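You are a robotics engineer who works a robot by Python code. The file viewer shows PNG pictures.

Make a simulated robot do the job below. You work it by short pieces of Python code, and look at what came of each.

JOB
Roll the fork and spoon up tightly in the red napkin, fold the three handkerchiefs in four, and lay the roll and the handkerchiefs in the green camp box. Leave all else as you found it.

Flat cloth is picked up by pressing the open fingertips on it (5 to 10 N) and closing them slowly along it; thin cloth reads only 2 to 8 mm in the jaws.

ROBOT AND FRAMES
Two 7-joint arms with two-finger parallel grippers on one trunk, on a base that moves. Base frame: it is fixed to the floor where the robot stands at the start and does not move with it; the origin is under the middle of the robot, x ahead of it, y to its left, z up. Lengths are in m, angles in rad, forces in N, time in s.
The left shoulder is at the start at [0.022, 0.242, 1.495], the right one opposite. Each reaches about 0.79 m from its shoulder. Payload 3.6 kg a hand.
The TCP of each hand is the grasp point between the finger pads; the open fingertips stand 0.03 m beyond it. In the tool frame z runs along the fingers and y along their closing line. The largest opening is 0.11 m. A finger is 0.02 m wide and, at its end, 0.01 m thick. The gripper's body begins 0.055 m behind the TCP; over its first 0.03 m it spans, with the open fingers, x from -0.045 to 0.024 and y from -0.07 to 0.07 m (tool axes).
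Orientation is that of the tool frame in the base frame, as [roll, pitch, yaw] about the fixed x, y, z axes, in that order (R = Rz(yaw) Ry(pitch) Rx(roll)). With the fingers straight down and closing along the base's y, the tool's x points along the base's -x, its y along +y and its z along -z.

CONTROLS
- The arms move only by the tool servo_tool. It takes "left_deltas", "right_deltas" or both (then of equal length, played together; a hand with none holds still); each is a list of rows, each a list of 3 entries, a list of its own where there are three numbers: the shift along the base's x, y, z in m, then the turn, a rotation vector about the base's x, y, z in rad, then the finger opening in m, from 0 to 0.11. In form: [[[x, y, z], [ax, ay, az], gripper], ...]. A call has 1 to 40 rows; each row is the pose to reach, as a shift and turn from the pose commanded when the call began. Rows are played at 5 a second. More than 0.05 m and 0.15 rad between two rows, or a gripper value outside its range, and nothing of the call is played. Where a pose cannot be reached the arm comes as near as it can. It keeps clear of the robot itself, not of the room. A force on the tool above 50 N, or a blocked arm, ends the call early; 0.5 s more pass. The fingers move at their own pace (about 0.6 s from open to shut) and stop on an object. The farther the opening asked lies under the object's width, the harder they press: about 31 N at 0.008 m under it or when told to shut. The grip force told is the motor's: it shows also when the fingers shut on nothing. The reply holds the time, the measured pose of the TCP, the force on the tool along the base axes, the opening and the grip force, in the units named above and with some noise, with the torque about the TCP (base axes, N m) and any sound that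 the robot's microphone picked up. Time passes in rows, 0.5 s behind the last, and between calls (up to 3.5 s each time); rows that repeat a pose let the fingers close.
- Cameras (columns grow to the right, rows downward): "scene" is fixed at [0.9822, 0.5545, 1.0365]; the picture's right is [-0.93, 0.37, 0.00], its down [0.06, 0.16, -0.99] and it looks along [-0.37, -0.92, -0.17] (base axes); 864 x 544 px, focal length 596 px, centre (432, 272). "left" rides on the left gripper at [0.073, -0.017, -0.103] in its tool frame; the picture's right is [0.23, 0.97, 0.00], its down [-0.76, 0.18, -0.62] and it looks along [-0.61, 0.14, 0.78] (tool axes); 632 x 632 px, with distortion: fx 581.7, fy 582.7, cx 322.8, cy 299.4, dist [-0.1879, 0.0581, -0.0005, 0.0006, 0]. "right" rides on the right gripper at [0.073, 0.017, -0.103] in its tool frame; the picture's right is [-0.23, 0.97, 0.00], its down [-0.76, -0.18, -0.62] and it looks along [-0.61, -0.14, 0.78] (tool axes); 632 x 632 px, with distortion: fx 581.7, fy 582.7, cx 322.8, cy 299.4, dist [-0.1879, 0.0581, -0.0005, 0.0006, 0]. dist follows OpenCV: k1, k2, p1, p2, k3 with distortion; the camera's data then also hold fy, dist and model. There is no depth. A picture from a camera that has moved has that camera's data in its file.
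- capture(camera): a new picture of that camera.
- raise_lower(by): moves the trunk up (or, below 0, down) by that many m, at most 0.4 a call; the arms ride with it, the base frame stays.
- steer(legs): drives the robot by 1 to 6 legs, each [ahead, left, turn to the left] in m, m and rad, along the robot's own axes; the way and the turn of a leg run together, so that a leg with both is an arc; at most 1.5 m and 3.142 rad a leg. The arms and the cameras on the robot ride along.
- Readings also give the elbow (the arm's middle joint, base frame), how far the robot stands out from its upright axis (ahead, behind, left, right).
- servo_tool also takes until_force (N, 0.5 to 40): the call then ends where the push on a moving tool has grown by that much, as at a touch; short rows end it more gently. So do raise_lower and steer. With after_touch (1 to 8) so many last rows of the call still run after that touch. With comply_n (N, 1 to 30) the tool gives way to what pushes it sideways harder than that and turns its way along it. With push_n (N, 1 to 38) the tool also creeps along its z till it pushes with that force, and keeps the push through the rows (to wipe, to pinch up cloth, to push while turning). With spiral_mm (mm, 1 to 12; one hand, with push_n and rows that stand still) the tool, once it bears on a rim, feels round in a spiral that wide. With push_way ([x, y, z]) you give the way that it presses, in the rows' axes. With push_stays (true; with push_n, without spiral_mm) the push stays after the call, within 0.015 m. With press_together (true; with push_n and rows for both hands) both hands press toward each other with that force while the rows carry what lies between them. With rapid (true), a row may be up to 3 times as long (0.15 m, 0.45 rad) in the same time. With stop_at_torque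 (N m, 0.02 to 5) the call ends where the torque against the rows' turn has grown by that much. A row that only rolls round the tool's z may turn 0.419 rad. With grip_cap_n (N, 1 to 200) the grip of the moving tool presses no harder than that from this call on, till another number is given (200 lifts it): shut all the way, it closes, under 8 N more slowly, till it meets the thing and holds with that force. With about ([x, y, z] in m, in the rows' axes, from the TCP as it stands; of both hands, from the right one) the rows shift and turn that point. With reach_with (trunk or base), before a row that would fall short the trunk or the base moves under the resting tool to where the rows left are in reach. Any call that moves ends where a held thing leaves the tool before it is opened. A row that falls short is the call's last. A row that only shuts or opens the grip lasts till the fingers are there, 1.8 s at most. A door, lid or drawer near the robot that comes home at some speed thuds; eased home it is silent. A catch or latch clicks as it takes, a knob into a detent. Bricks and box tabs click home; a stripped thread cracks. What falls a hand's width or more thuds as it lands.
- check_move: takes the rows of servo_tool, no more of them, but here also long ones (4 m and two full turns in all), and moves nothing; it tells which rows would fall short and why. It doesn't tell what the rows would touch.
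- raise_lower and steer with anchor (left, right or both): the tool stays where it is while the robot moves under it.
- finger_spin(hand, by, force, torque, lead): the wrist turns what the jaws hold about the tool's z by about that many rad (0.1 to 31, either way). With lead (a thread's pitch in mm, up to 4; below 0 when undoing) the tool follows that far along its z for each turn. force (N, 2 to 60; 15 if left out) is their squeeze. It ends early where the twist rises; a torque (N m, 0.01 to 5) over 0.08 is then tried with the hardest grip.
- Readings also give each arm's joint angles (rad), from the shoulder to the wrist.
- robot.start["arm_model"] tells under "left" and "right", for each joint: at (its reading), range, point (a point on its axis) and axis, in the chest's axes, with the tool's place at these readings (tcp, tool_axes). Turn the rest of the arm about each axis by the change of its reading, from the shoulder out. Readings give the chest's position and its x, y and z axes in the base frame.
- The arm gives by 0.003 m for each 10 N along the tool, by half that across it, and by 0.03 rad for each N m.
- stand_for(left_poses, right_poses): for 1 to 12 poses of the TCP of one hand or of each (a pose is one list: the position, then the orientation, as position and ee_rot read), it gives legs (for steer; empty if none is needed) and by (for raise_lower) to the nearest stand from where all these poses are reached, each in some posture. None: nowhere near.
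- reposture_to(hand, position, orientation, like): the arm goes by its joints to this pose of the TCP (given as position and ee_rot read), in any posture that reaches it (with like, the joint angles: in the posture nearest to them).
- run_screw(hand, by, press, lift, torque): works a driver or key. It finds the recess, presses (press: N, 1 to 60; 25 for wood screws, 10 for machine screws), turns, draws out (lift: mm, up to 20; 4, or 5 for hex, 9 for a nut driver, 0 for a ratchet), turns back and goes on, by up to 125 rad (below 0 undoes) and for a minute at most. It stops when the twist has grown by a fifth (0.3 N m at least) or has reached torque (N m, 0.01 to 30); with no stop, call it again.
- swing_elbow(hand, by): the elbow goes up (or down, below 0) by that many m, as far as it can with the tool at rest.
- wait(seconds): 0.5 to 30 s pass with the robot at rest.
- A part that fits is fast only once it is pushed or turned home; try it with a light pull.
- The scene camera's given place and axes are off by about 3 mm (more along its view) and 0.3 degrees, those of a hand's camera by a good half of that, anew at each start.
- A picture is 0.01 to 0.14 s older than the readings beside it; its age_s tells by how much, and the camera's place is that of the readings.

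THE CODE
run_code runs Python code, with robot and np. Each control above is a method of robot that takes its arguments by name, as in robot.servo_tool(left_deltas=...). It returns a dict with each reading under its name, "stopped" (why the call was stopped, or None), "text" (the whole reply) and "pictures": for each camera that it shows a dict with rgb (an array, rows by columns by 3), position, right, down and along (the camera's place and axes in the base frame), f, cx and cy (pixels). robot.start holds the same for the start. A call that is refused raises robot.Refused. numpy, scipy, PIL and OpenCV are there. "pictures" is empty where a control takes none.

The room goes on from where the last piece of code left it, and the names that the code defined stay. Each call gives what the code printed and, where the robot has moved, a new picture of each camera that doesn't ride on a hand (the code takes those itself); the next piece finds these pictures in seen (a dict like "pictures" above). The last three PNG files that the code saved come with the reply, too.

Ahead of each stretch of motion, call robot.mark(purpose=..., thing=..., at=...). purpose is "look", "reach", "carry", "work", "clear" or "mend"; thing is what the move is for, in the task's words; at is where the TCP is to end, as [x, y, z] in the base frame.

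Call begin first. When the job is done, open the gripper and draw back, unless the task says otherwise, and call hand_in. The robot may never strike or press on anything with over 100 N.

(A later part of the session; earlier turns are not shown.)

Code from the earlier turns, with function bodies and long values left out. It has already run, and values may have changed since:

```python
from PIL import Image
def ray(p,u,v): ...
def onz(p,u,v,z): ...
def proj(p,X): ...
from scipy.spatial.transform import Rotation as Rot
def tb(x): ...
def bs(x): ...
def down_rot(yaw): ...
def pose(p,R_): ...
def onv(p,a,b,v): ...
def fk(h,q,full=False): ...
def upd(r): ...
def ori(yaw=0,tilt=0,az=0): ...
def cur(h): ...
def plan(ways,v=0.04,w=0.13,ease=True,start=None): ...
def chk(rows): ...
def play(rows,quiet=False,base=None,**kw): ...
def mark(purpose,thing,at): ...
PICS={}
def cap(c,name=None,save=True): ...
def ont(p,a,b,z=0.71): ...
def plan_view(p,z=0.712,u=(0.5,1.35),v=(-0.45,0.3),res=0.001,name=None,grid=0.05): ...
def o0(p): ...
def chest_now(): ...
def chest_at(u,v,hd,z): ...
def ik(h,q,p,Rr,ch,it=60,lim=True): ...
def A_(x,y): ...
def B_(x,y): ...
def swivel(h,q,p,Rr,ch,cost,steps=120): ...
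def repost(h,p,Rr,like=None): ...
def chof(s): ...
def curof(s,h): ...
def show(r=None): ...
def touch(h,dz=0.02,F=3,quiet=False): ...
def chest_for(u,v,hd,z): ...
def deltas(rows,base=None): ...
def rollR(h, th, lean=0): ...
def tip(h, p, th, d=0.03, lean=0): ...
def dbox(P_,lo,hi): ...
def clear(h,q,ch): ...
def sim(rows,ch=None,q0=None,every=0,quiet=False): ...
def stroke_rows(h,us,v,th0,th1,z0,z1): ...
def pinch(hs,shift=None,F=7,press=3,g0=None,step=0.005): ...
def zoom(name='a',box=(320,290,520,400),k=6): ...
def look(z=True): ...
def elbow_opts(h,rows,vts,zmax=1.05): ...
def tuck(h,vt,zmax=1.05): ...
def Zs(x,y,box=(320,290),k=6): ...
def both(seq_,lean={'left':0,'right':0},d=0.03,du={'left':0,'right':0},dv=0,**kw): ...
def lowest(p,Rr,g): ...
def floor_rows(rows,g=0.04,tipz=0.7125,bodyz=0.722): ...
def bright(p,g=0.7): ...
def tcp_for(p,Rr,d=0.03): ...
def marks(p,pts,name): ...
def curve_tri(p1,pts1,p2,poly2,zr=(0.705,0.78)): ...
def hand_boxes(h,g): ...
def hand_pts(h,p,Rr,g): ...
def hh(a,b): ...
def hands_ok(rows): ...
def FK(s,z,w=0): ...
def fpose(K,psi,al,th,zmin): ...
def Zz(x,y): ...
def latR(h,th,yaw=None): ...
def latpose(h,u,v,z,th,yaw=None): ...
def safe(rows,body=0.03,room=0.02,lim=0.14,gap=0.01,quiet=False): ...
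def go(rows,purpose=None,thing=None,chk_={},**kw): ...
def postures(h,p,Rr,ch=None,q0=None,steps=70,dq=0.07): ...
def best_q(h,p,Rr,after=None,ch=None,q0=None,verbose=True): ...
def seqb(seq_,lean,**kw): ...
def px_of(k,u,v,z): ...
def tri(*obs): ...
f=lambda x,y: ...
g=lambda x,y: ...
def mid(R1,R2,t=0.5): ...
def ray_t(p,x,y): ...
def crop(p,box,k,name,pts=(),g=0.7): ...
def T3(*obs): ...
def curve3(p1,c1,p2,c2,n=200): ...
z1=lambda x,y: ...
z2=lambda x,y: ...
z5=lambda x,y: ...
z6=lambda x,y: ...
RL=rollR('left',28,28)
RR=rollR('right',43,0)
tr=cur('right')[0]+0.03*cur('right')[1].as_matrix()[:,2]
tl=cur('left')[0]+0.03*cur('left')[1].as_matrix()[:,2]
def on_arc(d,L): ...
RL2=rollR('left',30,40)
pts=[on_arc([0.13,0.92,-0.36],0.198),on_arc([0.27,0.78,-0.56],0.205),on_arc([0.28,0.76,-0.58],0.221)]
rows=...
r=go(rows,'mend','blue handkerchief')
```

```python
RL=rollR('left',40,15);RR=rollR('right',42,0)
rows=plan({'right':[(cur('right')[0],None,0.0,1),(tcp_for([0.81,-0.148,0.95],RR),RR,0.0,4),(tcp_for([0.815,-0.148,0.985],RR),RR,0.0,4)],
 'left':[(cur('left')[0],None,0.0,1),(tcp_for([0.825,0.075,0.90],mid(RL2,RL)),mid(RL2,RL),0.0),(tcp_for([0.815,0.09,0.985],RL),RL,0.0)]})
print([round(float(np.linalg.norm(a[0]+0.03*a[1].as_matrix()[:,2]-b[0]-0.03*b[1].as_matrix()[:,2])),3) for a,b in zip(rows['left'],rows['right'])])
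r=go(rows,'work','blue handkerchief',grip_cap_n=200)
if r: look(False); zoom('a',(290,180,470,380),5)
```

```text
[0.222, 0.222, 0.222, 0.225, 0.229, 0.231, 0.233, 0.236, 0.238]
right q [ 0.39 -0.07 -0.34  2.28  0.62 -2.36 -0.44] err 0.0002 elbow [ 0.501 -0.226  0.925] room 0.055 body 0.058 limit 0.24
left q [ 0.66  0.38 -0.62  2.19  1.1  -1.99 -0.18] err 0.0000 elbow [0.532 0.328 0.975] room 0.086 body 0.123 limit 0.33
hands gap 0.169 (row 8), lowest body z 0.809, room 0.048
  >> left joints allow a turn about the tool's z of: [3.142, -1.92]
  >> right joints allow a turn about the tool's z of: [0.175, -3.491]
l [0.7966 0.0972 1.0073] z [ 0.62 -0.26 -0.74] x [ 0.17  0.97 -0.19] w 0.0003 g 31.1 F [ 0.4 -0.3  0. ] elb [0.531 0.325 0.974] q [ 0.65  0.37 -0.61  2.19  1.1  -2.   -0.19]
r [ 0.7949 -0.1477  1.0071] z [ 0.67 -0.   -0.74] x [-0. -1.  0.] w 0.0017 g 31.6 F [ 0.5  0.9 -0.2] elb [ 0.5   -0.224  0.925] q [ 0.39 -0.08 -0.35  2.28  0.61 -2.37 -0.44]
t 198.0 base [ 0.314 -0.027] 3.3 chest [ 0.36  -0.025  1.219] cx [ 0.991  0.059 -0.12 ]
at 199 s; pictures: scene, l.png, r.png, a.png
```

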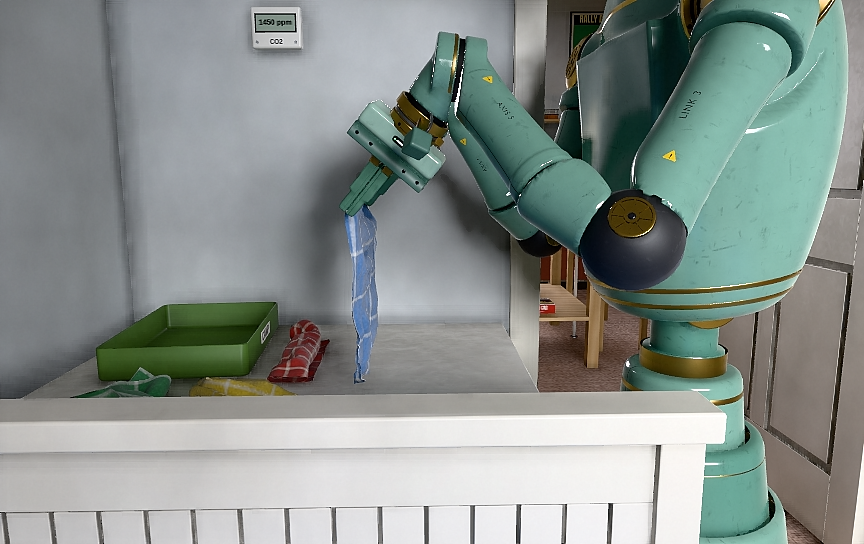

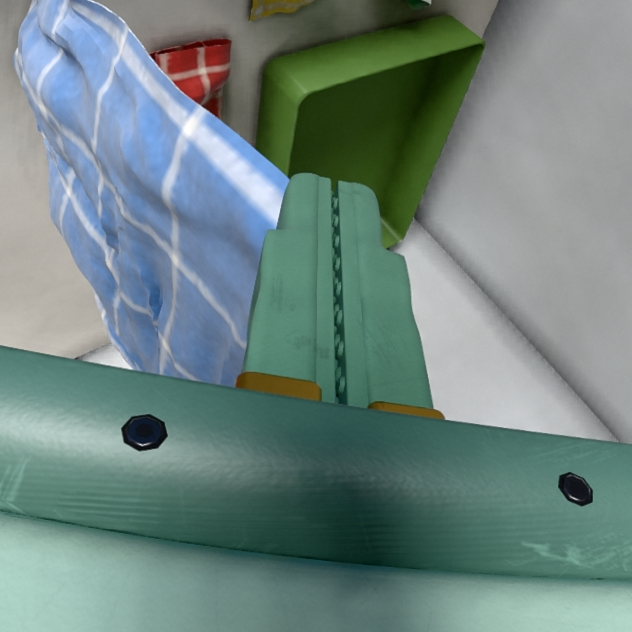

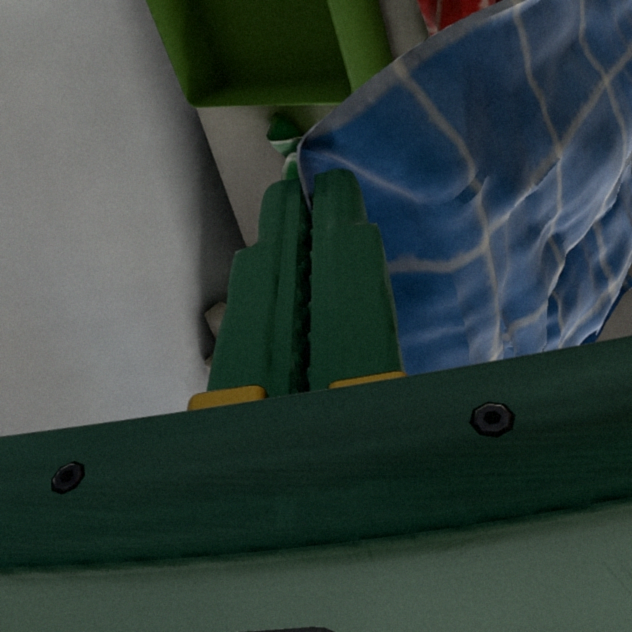

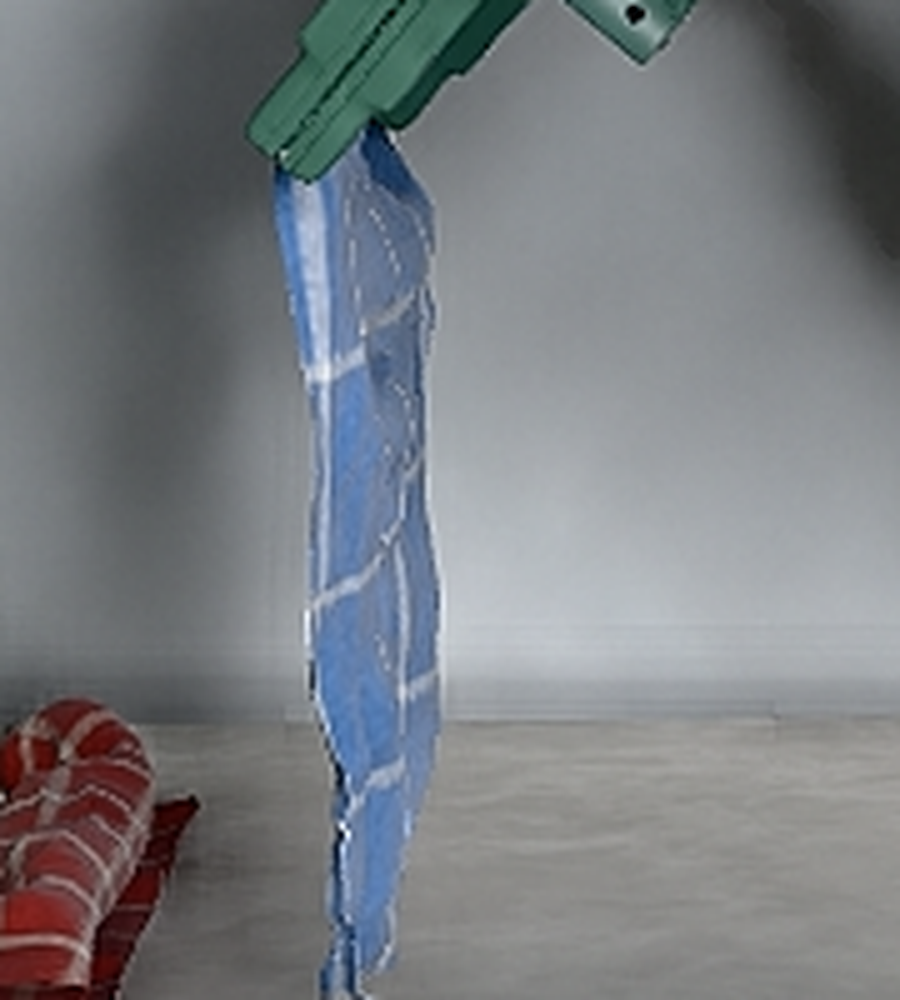

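```python
crop('sz',(335,335,395,395),14,'o1')
for x,y in [(354.5,382),(363,381),(346,214)]: print(onv(PICS['sz'],x,y,0.088))
for y in (255,301,340): print(onv(PICS['sz'],353,y,0.088))
```

```text
[0.813 0.088 0.753]
[0.802 0.088 0.754]
[0.819 0.088 0.981]
[0.812 0.088 0.927]
[0.813 0.088 0.865]
[0.814 0.088 0.812]
at 199 s; pictures: o1.png
```

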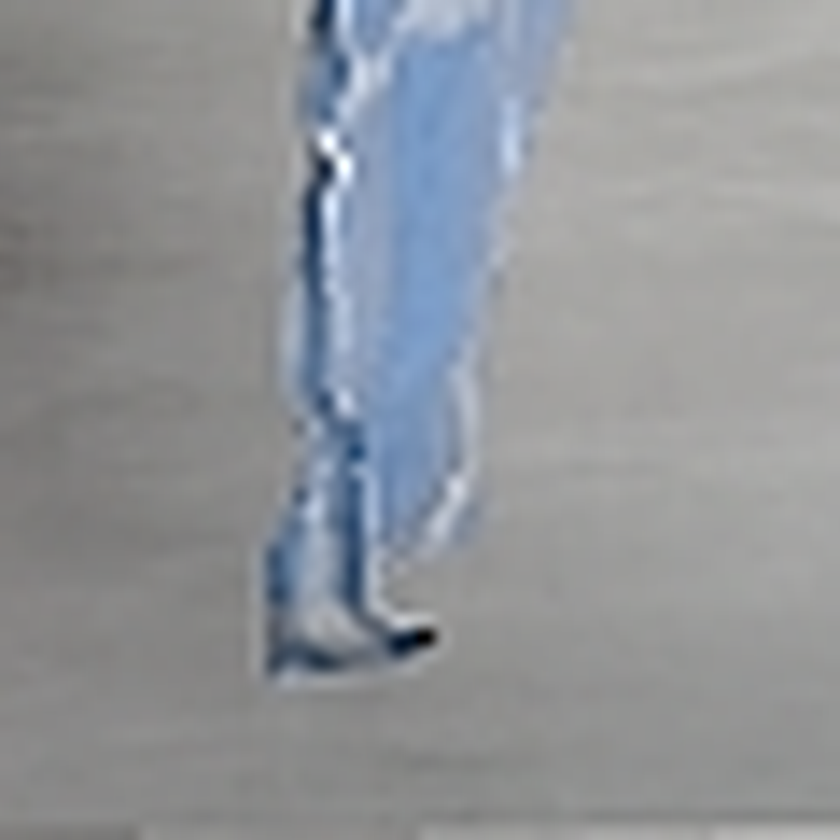

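```python
VV={'left':0.089,'right':-0.148}
def seq2(seq_,**kw):
    "(u,z,th,leanL,leanR,grip[,n])"
    return plan({h:[(*tip(h,[s_[0],VV[h],s_[1]],s_[2],0.03,s_[3] if h=='left' else s_[4]),*s_[5:]) for s_ in seq_] for h in VV},**kw)
for u0,t0,lr,tf in [(0.755,32,0,40),(0.755,36,-10,45),(0.755,30,10,45),(0.755,30,20,45)]:
    rows=seq2([(u0,0.955,t0,15,lr,0,4),(u0+0.012,0.935,t0,15,lr,0,2),(u0+0.10,0.845,t0,15,lr,0,6),(u0+0.10,0.815,t0,15,lr,0,2),(u0+0.055,0.765,38,15,lr,0,4),(u0+0.005,0.725,tf,15,lr,0,4)])
    sim(rows,quiet=True);print(u0,t0,lr,tf,{h:[float(x) for x in v] for h,v in sim.info.items()});sim({'right':rows['right']},every=4)
```

```text
0.755 32 0 40 {'left': [0.0001, 0.061, 0.13, 0.2], 'right': [0.0002, 0.01, 0.0, 0.13]}
    0 [ 0.33 -0.13 -0.34  2.34  0.62 -2.45 -0.43] 0.0 [ 0.482 -0.21   0.921] 0.09 0.039
    4 [ 0.24 -0.2  -0.31  2.35  0.66 -2.54 -0.43] 0.0 [ 0.453 -0.192  0.918] 0.09 0.011
    8 [ 0.33  0.02 -0.35  2.08  0.63 -2.18 -0.44] 0.0 [ 0.485 -0.254  0.918] 0.078 0.07
    12 [ 0.38  0.13 -0.43  1.82  0.53 -1.82 -0.49] 0.0 [ 0.502 -0.286  0.924] 0.046 0.094
    16 [ 0.24  0.22 -0.54  1.82  0.33 -1.53 -0.46] 0.0 [ 0.459 -0.315  0.915] 0.017 0.1
    20 [ 0.09  0.28 -0.62  1.84  0.1  -1.34 -0.38] 0.0 [ 0.412 -0.335  0.912] 0.013 0.103
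right q [ 0.05  0.29 -0.64  1.84  0.05 -1.3  -0.36] err 0.0002 elbow [ 0.401 -0.338  0.913] room 0.010 body 0.000 limit 0.13
0.755 36 -10 45 {'left': [0.0001, 0.055, 0.131, 0.17], 'right': [0.0, 0.004, 0.017, 0.16]}
    0 [ 0.33 -0.11 -0.39  2.33  0.56 -2.44 -0.41] 0.0 [ 0.482 -0.214  0.921] 0.09 0.041
    4 [ 0.24 -0.13 -0.49  2.3   0.43 -2.51 -0.32] 0.0 [ 0.454 -0.208  0.915] 0.09 0.025
    8 [ 0.35  0.04 -0.51  2.04  0.44 -2.2  -0.3 ] 0.0 [ 0.49  -0.258  0.919] 0.074 0.074
    12 [ 0.42  0.15 -0.6   1.77  0.38 -1.89 -0.29] 0.0 [ 0.512 -0.287  0.928] 0.045 0.097
    16 [ 0.33  0.22 -0.69  1.75  0.24 -1.72 -0.21] 0.0 [ 0.483 -0.308  0.92 ] 0.024 0.101
    20 [ 0.19  0.29 -0.82  1.76 -0.02 -1.54 -0.05] 0.0 [ 0.439 -0.331  0.914] 0.004 0.102
right q [ 0.16  0.3  -0.85  1.75 -0.1  -1.51 -0.  ] err 0.0000 elbow [ 0.429 -0.335  0.914] room 0.004 body 0.017 limit 0.16
0.755 30 10 45 {'left': [0.0002, 0.054, 0.126, 0.21], 'right': [0.0, 0.036, -0.013, 0.09]}
    0 [ 0.32 -0.13 -0.3   2.35  0.68 -2.45 -0.45] 0.0 [ 0.481 -0.209  0.921] 0.09 0.038
    4 [ 0.24 -0.26 -0.13  2.37  0.89 -2.58 -0.52] 0.0 [ 0.453 -0.177  0.922] 0.09 -0.001
    8 [ 0.3  -0.03 -0.18  2.09  0.79 -2.14 -0.61] 0.0 [ 0.477 -0.244  0.916] 0.088 0.061
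    12 [ 0.33  0.07 -0.24  1.83  0.68 -1.77 -0.73] 0.0 [ 0.489 -0.273  0.919] 0.059 0.082
    16 [ 0.15  0.15 -0.33  1.84  0.47 -1.39 -0.8 ] 0.0 [ 0.434 -0.299  0.908] 0.036 0.085
    20 [-0.06  0.2  -0.39  1.86  0.17 -1.01 -0.81] 0.0 [ 0.367 -0.318  0.91 ] 0.051 0.087
right q [-0.11  0.2  -0.4   1.85  0.08 -0.92 -0.8 ] err 0.0000 elbow [ 0.352 -0.32   0.912] room 0.036 body -0.013 limit 0.09
0.755 30 20 45 {'left': [0.0002, 0.054, 0.126, 0.21], 'right': [0.0001, 0.076, -0.013, 0.07]}
    0 [ 0.32 -0.13 -0.26  2.36  0.73 -2.43 -0.47] 0.0 [ 0.48  -0.212  0.92 ] 0.09 0.039
    4 [ 0.24 -0.28  0.04  2.37  1.14 -2.6  -0.57] 0.0 [ 0.454 -0.175  0.923] 0.09 -0.002
    8 [ 0.28 -0.11 -0.    2.09  0.94 -2.12 -0.8 ] 0.0 [ 0.47  -0.225  0.916] 0.09 0.043
    12 [ 0.3  -0.04 -0.03  1.82  0.81 -1.75 -1.  ] 0.0 [ 0.478 -0.246  0.916] 0.086 0.062
    16 [ 0.1   0.   -0.07  1.82  0.68 -1.37 -1.19] 0.0 [ 0.418 -0.262  0.905] 0.077 0.054
    20 [-0.12  0.04 -0.12  1.84  0.56 -0.96 -1.39] 0.0 [ 0.348 -0.276  0.908] 0.084 0.053
right q [-0.17  0.05 -0.13  1.83  0.54 -0.86 -1.44] err 0.0001 elbow [ 0.333 -0.28   0.91 ] room 0.076 body -0.013 limit 0.07
at 199 s; pictures: none, as the robot has not moved
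```

```python
def shifted(du,dv,dh=0):
    "chest and hands after the base moved by du,dv (table) and turned by dh degrees"
    c,C=chest_now();b=np.array([0.314,-0.027,0]) if 'BASE' not in globals() else BASE;Rz=Rot.from_rotvec([0,0,np.radians(dh)])
    f=lambda p:Rz.apply(p-b)+b+[du,dv,0]
    return (f(c),Rz.as_matrix()@C),{h:(f(cur(h)[0]),Rz*cur(h)[1]) for h in VV}
ch,s0=shifted(-0.07,0.0)
for u0,t0,lr,tf in [(0.75,42,0,45),(0.75,42,10,48),(0.75,42,15,50)]:
    rows=seq2([(u0,0.955,t0,15,lr,0,4),(u0+0.012,0.935,t0,15,lr,0,2),(u0+0.10,0.845,t0,15,lr,0,6),(u0+0.10,0.815,t0,15,lr,0,2),(u0+0.055,0.765,44,15,lr,0,4),(u0+0.005,0.725,tf,15,lr,0,4)],start=s0)
    sim(rows,ch);print([lowest(*rows[h][-1][:2],0.002) for h in rows])
```

```text
left q [ 0.32  0.35 -0.76  1.57  0.28 -0.83 -0.66] err 0.0000 elbow [0.371 0.309 0.927] room 0.056 body 0.125 limit 0.33
right q [ 0.21  0.28 -0.66  1.65 -0.   -1.16 -0.35] err 0.0002 elbow [ 0.377 -0.33   0.915] room 0.020 body 0.061 limit 0.24
[(np.float64(0.7154), np.float64(0.7278)), (np.float64(0.7172), np.float64(0.7342))]
left q [ 0.29  0.34 -0.75  1.56  0.19 -0.76 -0.65] err 0.0000 elbow [0.363 0.307 0.925] room 0.051 body 0.122 limit 0.33
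right q [ 0.08  0.23 -0.45  1.67  0.09 -0.85 -0.76] err 0.0000 elbow [ 0.342 -0.323  0.91 ] room 0.026 body 0.063 limit 0.23
[(np.float64(0.7151), np.float64(0.7223)), (np.float64(0.7157), np.float64(0.7247))]
left q [ 0.27  0.33 -0.74  1.56  0.13 -0.71 -0.65] err 0.0000 elbow [0.358 0.305 0.923] room 0.047 body 0.120 limit 0.33
right q [ 0.04  0.19 -0.34  1.66  0.23 -0.71 -1.04] err 0.0000 elbow [ 0.329 -0.315  0.908] room 0.032 body 0.064 limit 0.22
[(np.float64(0.7149), np.float64(0.7186)), (np.float64(0.7149), np.float64(0.7186))]
at 199 s; pictures: none, as the robot has not moved
```

```python
mark('carry','blue handkerchief',cur('right')[0]+[-0.065,0.008,0])
r=upd(robot.steer(legs=[[-0.065,0.012,0.0]]));show(r)
zoom('a',(320,180,500,390),5)
for h in VV: print(cur(h)[0]+0.03*cur(h)[1].as_matrix()[:,2])
```

```text
l [0.732  0.1053 1.0078] z [ 0.62 -0.26 -0.74] x [ 0.17  0.97 -0.19] w 0.0003 g 31.1 F [-0.  -0.5  0.3] elb [0.467 0.333 0.974] q [ 0.65  0.37 -0.61  2.19  1.1  -2.   -0.19]
r [ 0.73   -0.1405  1.0073] z [ 0.67  0.   -0.74] x [-0. -1. -0.] w 0.0017 g 31.3 F [ 0.5  0.9 -0.1] elb [ 0.436 -0.217  0.925] q [ 0.39 -0.08 -0.34  2.28  0.62 -2.36 -0.44]
t 200.1 base [ 0.256 -0.018] 3.5 chest [ 0.295 -0.017  1.219] cx [ 0.991  0.059 -0.12 ]
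[0.75064836 0.09757983 0.98563102]
[ 0.75008942 -0.14048828  0.98497694]
at 200 s; pictures: scene, a.png
```

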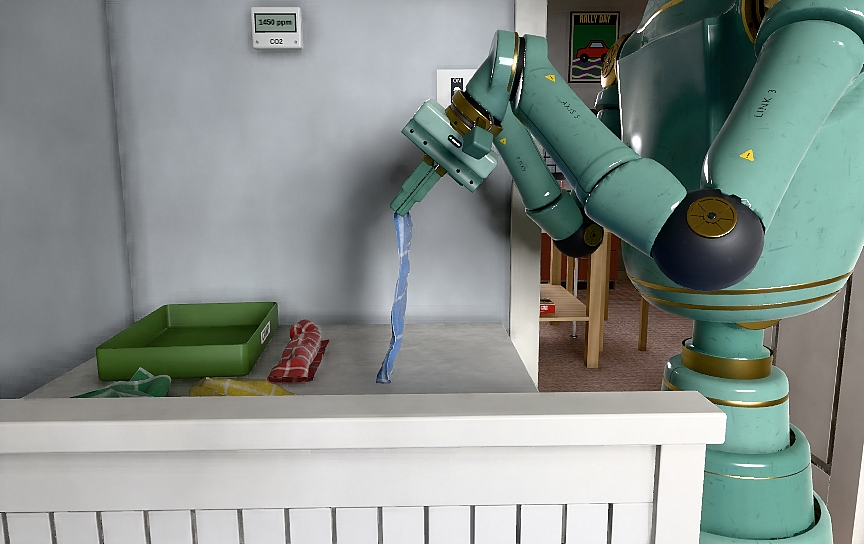

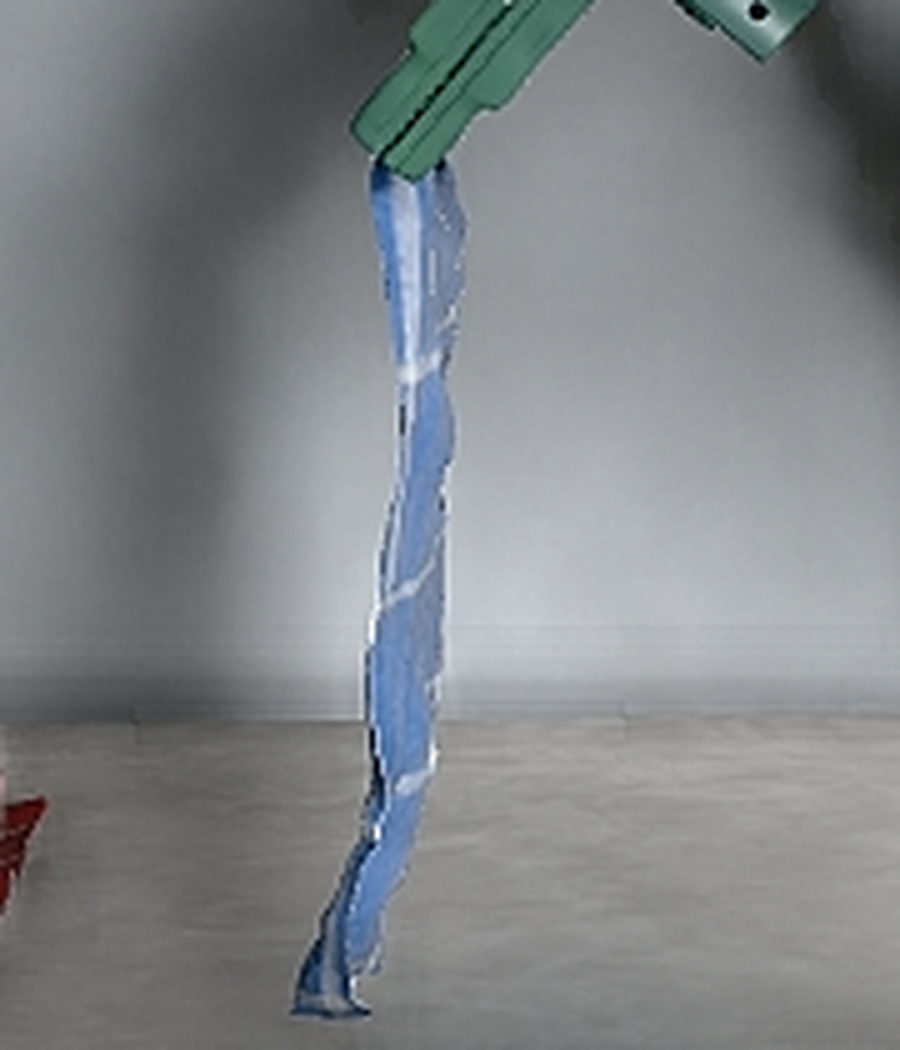

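```python
VV={'left':0.0972,'right':-0.140};BASE=np.array([0.256,-0.018,0])
rows=seq2([(0.748,0.958,42,15,4,0,3),(0.768,0.932,42,15,6,0,3),(0.85,0.848,42,15,10,0,8),(0.852,0.818,42,15,10,0,3),(0.79,0.765,44,15,10,0,6)])
r=go(rows,'work','blue handkerchief')
if r: look(False); zoom('a',(300,290,460,400),6)
```

```text
left q [ 0.43  0.35 -0.76  1.6   0.44 -0.97 -0.66] err 0.0002 elbow [0.405 0.319 0.937] room 0.077 body 0.132 limit 0.32
right q [ 0.22  0.26 -0.47  1.72  0.32 -1.1  -0.72] err 0.0002 elbow [ 0.389 -0.323  0.917] room 0.023 body 0.062 limit 0.23
hands gap 0.170 (row 0), lowest body z 0.769, room 0.009
  >> left joints allow a turn about the tool's z of: [4.189, -1.571]
  >> right joints allow a turn about the tool's z of: [1.047, -4.189]
l [0.7703 0.1046 0.7857] z [ 0.67 -0.26 -0.7 ] x [ 0.18  0.97 -0.19] w 0.0003 g 31.0 F [ 0.3 -0.1  0.5] elb [0.407 0.32  0.938] q [ 0.43  0.35 -0.76  1.6   0.45 -0.98 -0.66]
r [ 0.7696 -0.1453  0.786 ] z [ 0.68  0.17 -0.71] x [ 0.12 -0.98 -0.12] w 0.0017 g 31.4 F [0.4 0.7 0. ] elb [ 0.391 -0.325  0.917] q [ 0.22  0.27 -0.48  1.72  0.32 -1.11 -0.7 ]
t 205.3 base [ 0.256 -0.018] 3.5 chest [ 0.296 -0.018  1.219] cx [ 0.991  0.059 -0.12 ]
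at 206 s; pictures: scene, l.png, r.png, a.png
```

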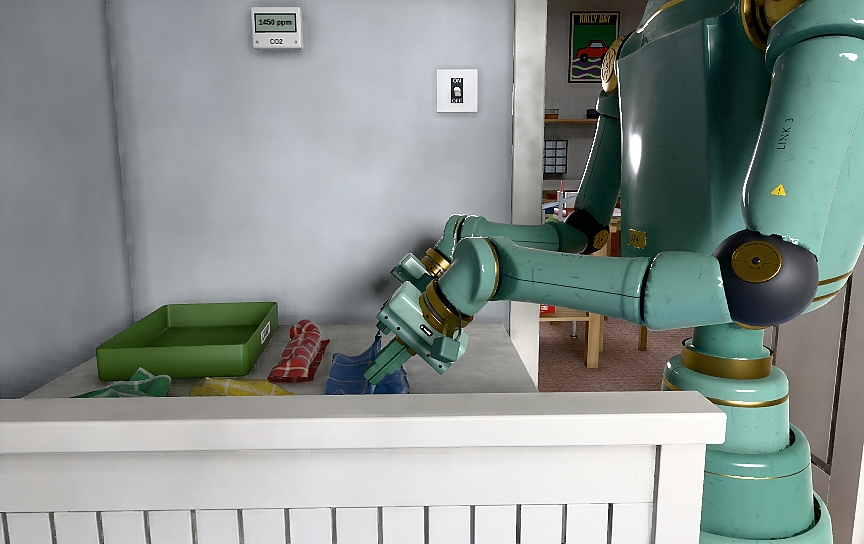

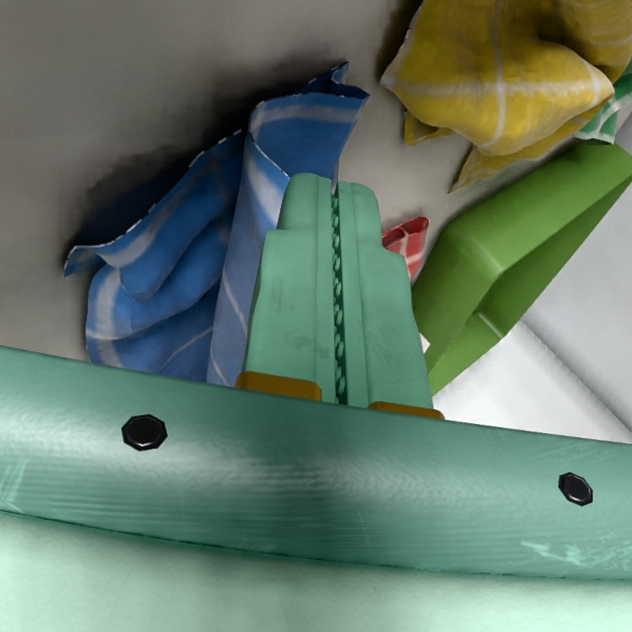

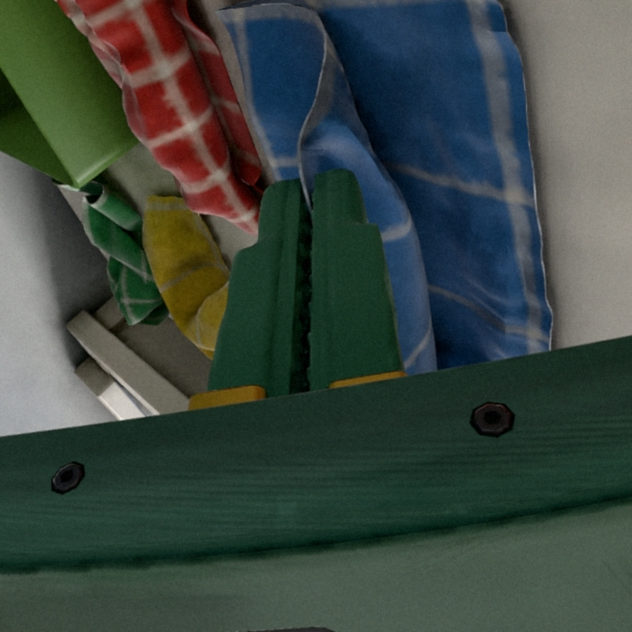

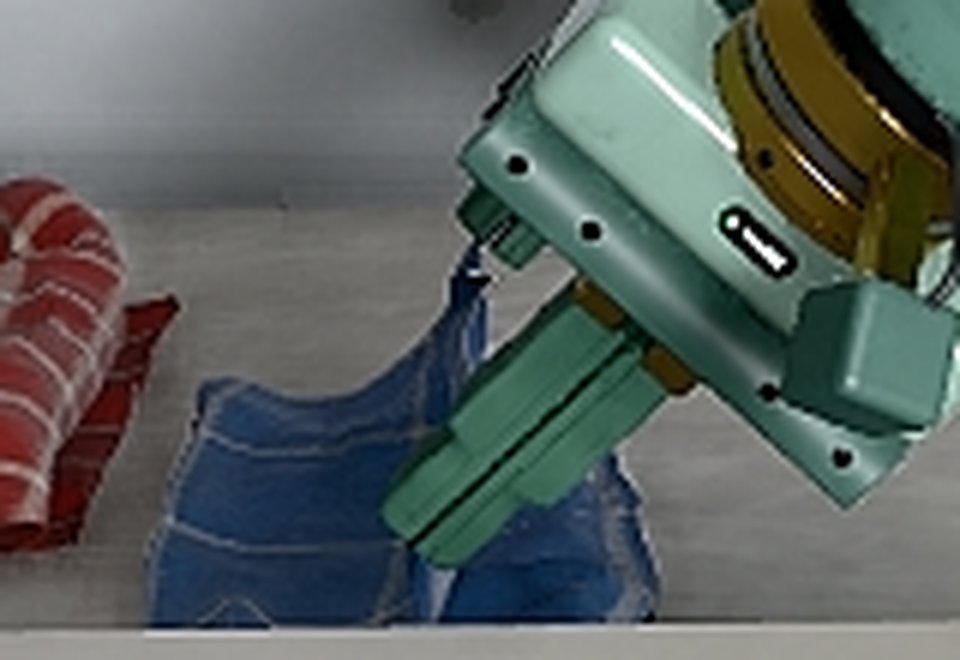

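```python
PICS['f1l']=PICS['l'];PICS['f1r']=PICS['r']
a=plan_view(bright(PICS['l'],0.6),z=0.712,u=(0.70,0.90),v=(-0.18,0.14),res=0.0004,grid=0.02)
b=plan_view(bright(PICS['r'],0.6),z=0.712,u=(0.70,0.90),v=(-0.18,0.14),res=0.0004,grid=0.02)
Image.fromarray(np.vstack([a,b])).save('o1.png')
crop('l',(40,40,390,400),3,'o2',g=0.55)
```

```text
at 206 s; pictures: o1.png, o2.png
```

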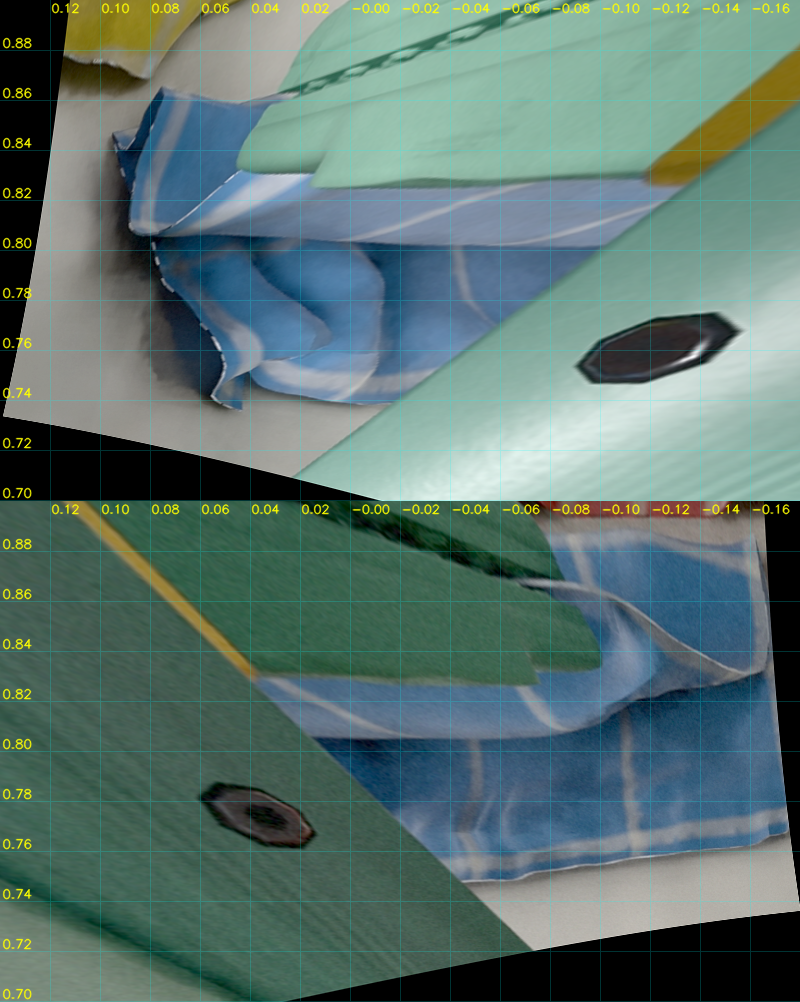

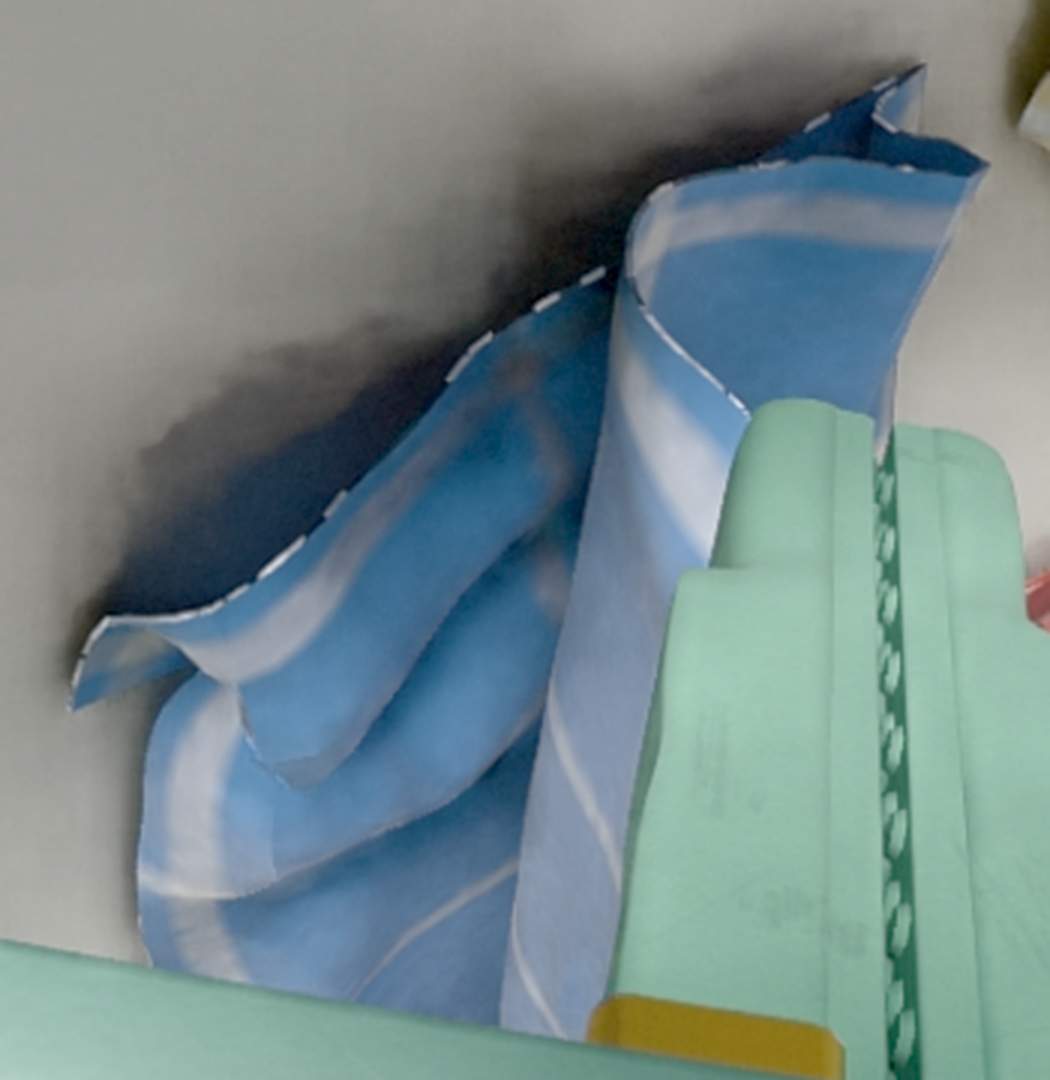

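```python
def yawed(Rr,d): return Rot.from_rotvec([0,0,np.radians(d)])*Rr
RLf=yawed(rollR('left',46,8),9);RRf=yawed(rollR('right',40,14),9)
tL=np.array([0.745,0.064,0.726]);tR=np.array([0.781,-0.170,0.725])
rows=plan({'left':[(tcp_for(tL+[0.010,0.008,0.017],RLf),RLf,0.0,3),(tcp_for(tL,RLf),RLf,0.0,3)],'right':[(tcp_for(tR+[0.002,0.008,0.017],RRf),RRf,0.0,3),(tcp_for(tR,RRf),RRf,0.0,3)]})
print([lowest(*rows[h][-1][:2],0.002) for h in rows])
r=go(rows,'work','blue handkerchief')
if r: look(False); zoom('a',(300,290,460,400),6)
```

```text
[(np.float64(0.7171), np.float64(0.7304)), (np.float64(0.7161), np.float64(0.7375))]
left q [ 0.23  0.11 -0.73  1.55 -0.11 -1.09 -0.33] err 0.0002 elbow [0.355 0.242 0.909] room 0.049 body 0.074 limit 0.51
right q [ 0.28  0.49 -0.56  1.59  0.68 -0.87 -1.  ] err 0.0001 elbow [ 0.406 -0.385  0.941] room -0.024 body 0.125 limit 0.75
NOT SAFE right (np.float64(0.0001), np.float64(-0.024), np.float64(0.125), np.float64(0.75))
hands gap 0.177 (row 2), lowest body z 0.729, room 0.022
at 206 s; pictures: none, as the robot has not moved
```

```python
for yw in (-15,-5,5):
  for ln in (10,20):
    for th in (30,40):
        RRf=yawed(rollR('right',th,ln),yw)
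        rows=plan({'right':[(tcp_for(tR+[0.002,0.008,0.017],RRf),RRf,0.0,3),(tcp_for(tR,RRf),RRf,0.0,3)]})
        sim(rows,quiet=True);print(yw,ln,th,[float(x) for x in sim.info['right']],lowest(*rows['right'][-1][:2],0.002))
```

```text
-15 10 30 [0.0001, 0.043, 0.086, 0.53] (np.float64(0.718), np.float64(0.7579))
-15 10 40 [0.0001, 0.048, 0.082, 0.54] (np.float64(0.7166), np.float64(0.7397))
-15 20 30 [0.0001, 0.029, 0.11, 0.66] (np.float64(0.7165), np.float64(0.7511))
-15 20 40 [0.0001, 0.036, 0.107, 0.67] (np.float64(0.7153), np.float64(0.7336))
-5 10 30 [0.0001, 0.027, 0.108, 0.64] (np.float64(0.718), np.float64(0.7579))
-5 10 40 [0.0002, 0.036, 0.107, 0.66] (np.float64(0.7166), np.float64(0.7397))
-5 20 30 [0.0001, -0.001, 0.118, 0.71] (np.float64(0.7165), np.float64(0.7511))
-5 20 40 [0.0001, 0.001, 0.118, 0.72] (np.float64(0.7153), np.float64(0.7336))
5 10 30 [0.0001, -0.002, 0.118, 0.71] (np.float64(0.718), np.float64(0.7579))
5 10 40 [0.0001, 0.003, 0.118, 0.72] (np.float64(0.7166), np.float64(0.7397))
5 20 30 [0.0001, -0.03, 0.126, 0.75] (np.float64(0.7165), np.float64(0.7511))
5 20 40 [0.0002, -0.033, 0.127, 0.76] (np.float64(0.7153), np.float64(0.7336))
at 206 s; pictures: none, as the robot has not moved
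```

```python
RRf=yawed(rollR('right',42,7),-6)
rows=plan({'left':[(tcp_for(tL+[0.010,0.008,0.017],RLf),RLf,0.0,3),(tcp_for(tL,RLf),RLf,0.0,3)],'right':[(tcp_for(tR+[0.002,0.008,0.017],RRf),RRf,0.0,3),(tcp_for(tR,RRf),RRf,0.0,3)]})
r=go(rows,'work','blue handkerchief')
if r: look(False); zoom('a',(300,290,460,400),6)
```

```text
left q [ 0.23  0.11 -0.73  1.55 -0.11 -1.09 -0.33] err 0.0002 elbow [0.355 0.242 0.909] room 0.049 body 0.074 limit 0.51
right q [ 0.17  0.23 -0.44  1.63  0.16 -1.07 -0.61] err 0.0001 elbow [ 0.376 -0.313  0.912] room 0.041 body 0.096 limit 0.61
hands gap 0.146 (row 3), lowest body z 0.729, room 0.022
  >> left joints allow a turn about the tool's z of: [4.363, -0.524]
  >> right joints allow a turn about the tool's z of: [0.873, -4.189]
l [0.7229 0.0649 0.746 ] z [ 0.73 -0.02 -0.68] x [-0.06  0.99 -0.09] w 0.0003 g 30.7 F [ 0.4 -0.4  0.6] elb [0.355 0.243 0.909] q [ 0.22  0.11 -0.73  1.55 -0.12 -1.09 -0.32]
r [ 0.7611 -0.1715  0.7479] z [ 0.68  0.06 -0.74] x [-0.02 -1.   -0.09] w 0.0017 g 31.0 F [0.4 1.3 0.6] elb [ 0.376 -0.315  0.913] q [ 0.17  0.23 -0.44  1.63  0.17 -1.07 -0.61]
t 207.1 base [ 0.256 -0.018] 3.5 chest [ 0.296 -0.018  1.219] cx [ 0.991  0.059 -0.12 ]
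at 207 s; pictures: scene, l.png, r.png, a.png
```

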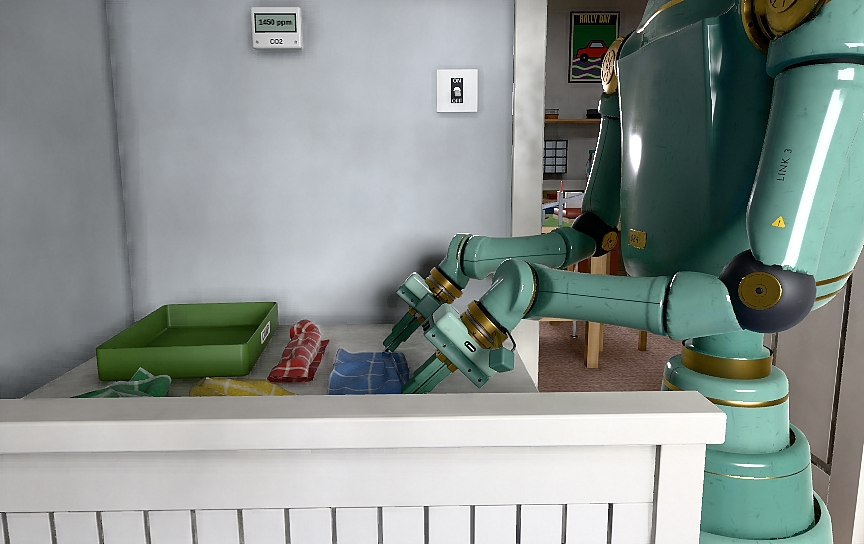

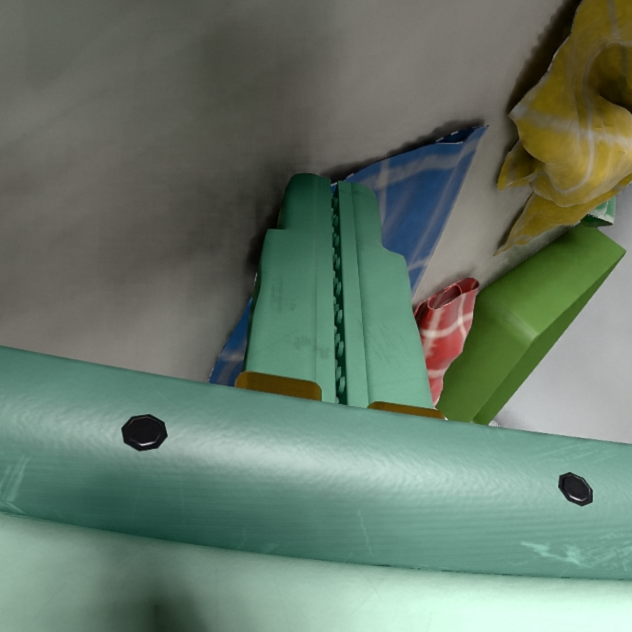

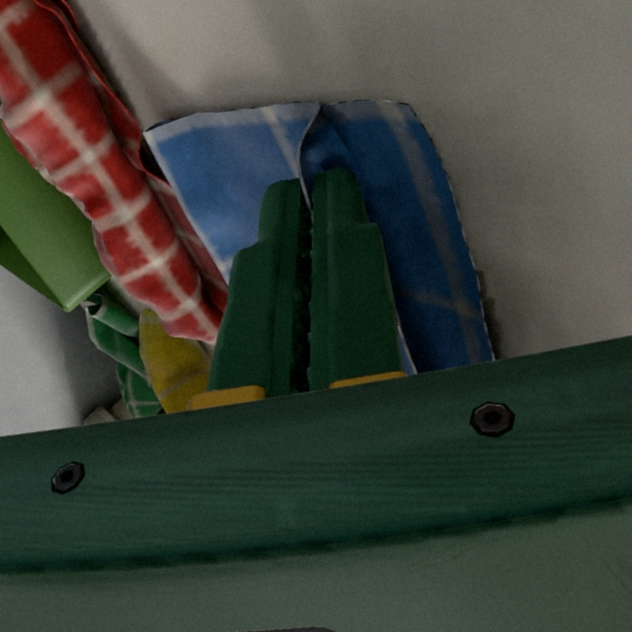

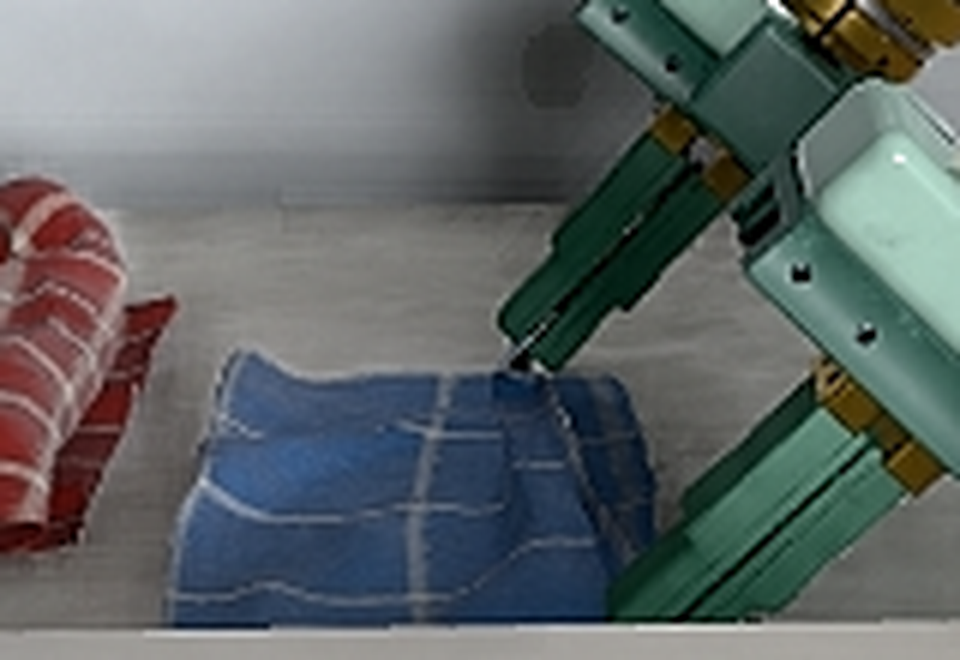

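```python
a=plan_view(bright(PICS['l'],0.6),z=0.712,u=(0.70,0.90),v=(-0.20,0.12),res=0.0004,grid=0.02)
b=plan_view(bright(PICS['r'],0.6),z=0.712,u=(0.70,0.90),v=(-0.20,0.12),res=0.0004,grid=0.02)
Image.fromarray(np.vstack([a,b])).save('o1.png')
for x,y in [(402.5,352.5),(409,372),(328,392),(340,348.5)]: print(ont(PICS['sz'],x,y,0.712))
print(ont(PICS['r'],408,104,0.712),ont(PICS['r'],492,360,0.712))
```

```text
[ 0.7554 -0.1733  0.712 ]
[ 0.742  -0.0675  0.712 ]
[0.8609 0.0186 0.712 ]
[ 0.8713 -0.2004  0.712 ]
[ 0.7579 -0.1943  0.712 ] [ 0.7477 -0.112   0.712 ]
at 207 s; pictures: o1.png
```

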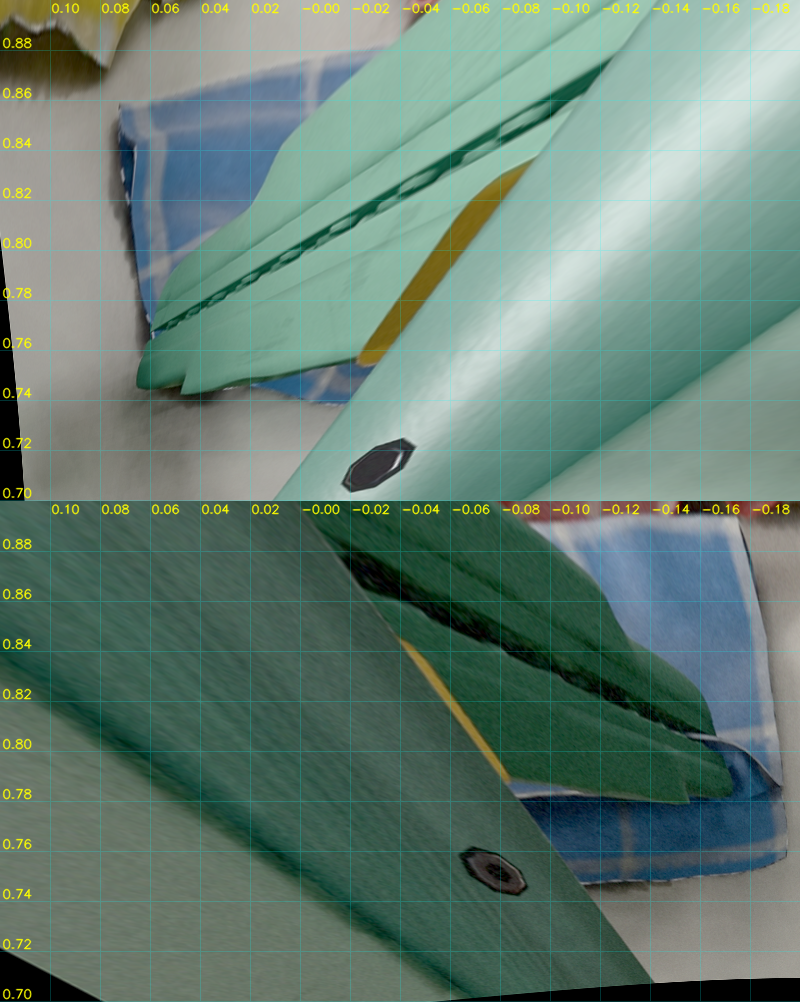

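```python
def axis(Rr): return Rr.as_matrix()[:,2]
def tipof(h): p,Rr=cur(h);return p+0.03*axis(Rr)
tR2=np.array([0.764,-0.174,0.725]);pR=tcp_for(tR2,RRf);pL=tcp_for(tL,RLf);up=np.array([0,0,1.])
RC=ori(186,22,6);RLs=rollR('left',30,0)
W={'right':[(pR,RRf,0.0,3),(pR+0.004*up-0.002*axis(RRf),RRf,0.018,2),(pR+0.008*up-0.03*axis(RRf),RRf,0.02,3),(tcp_for([0.76,-0.14,0.80],ori(130,28,0)),ori(130,28,0),0.04),(tcp_for([0.80,-0.065,0.845],RC),RC,0.05)],
   'left':[(pL,RLf,0.0),(pL+0.004*up-0.002*axis(RLf),RLf,0.018),(pL+0.008*up-0.03*axis(RLf),RLf,0.02),(tcp_for([0.72,0.10,0.81],RLs),RLs,0.03),(tcp_for([0.73,0.17,0.87],RLs),RLs,0.03)]}
rows=plan(W);print(safe(rows))
after=[(tcp_for([0.805,-0.06,0.713],RC),RC,0.05),(tcp_for([0.78,-0.04,0.86],RC),RC,0.0),(tcp_for([0.635,0.0,0.84],ori(180,5,0)),ori(180,5,0),0.0),(tcp_for([0.635,-0.115,0.722],ori(180,35,90)),ori(180,35,90),0.0)]
q0=sim(rows,quiet=True);r2=plan({'right':after},start={'right':rows['right'][-1][:2]});sim(r2,q0=q0,every=3);
```

```text
right q [ 0.76  0.2  -0.82  1.6   0.99 -1.98 -1.73] err 0.0001 elbow [ 0.534 -0.287  0.981] room 0.015 body 0.101 limit 0.60
left q [ 0.28  0.04 -0.28  2.06  0.68 -2.09 -0.64] err 0.0002 elbow [0.379 0.235 0.914] room 0.049 body 0.061 limit 0.43
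NOT SAFE right (np.float64(0.0001), np.float64(0.015), np.float64(0.101), np.float64(0.6))
hands gap 0.120 (row 19), lowest body z 0.729, room 0.060
False
    0 [ 0.74  0.2  -0.87  1.48  0.87 -1.77 -1.82] 0.0001 [ 0.527 -0.287  0.975] 0.045 0.127
    3 [ 0.72  0.16 -0.96  1.22  0.71 -1.44 -1.93] 0.0 [ 0.521 -0.272  0.969] 0.06 0.117
    6 [ 0.72  0.17 -0.91  1.38  0.79 -1.64 -1.85] 0.0 [ 0.523 -0.277  0.971] 0.055 0.12
    9 [ 0.74  0.13 -0.81  1.65  1.   -2.11 -1.64] 0.0 [ 0.529 -0.266  0.975] 0.066 0.116
    12 [ 0.5  -0.06 -0.76  1.82  1.28 -2.72 -1.14] 0.0001 [ 0.461 -0.211  0.936] 0.12 0.062
    15 [ 0.42  0.08 -0.72  1.88  1.24 -2.34 -1.36] 0.0 [ 0.443 -0.256  0.925] 0.077 0.082
    18 [ 0.21  0.33 -0.49  1.82  1.27 -1.72 -2.01] 0.0 [ 0.388 -0.341  0.921] 0.025 0.12
right q [ 0.15  0.38 -0.39  1.71  1.39 -1.58 -2.27] err 0.0018 elbow [ 0.373 -0.362  0.925] room 0.008 body 0.056 limit 0.00
at 207 s; pictures: none, as the robot has not moved
```

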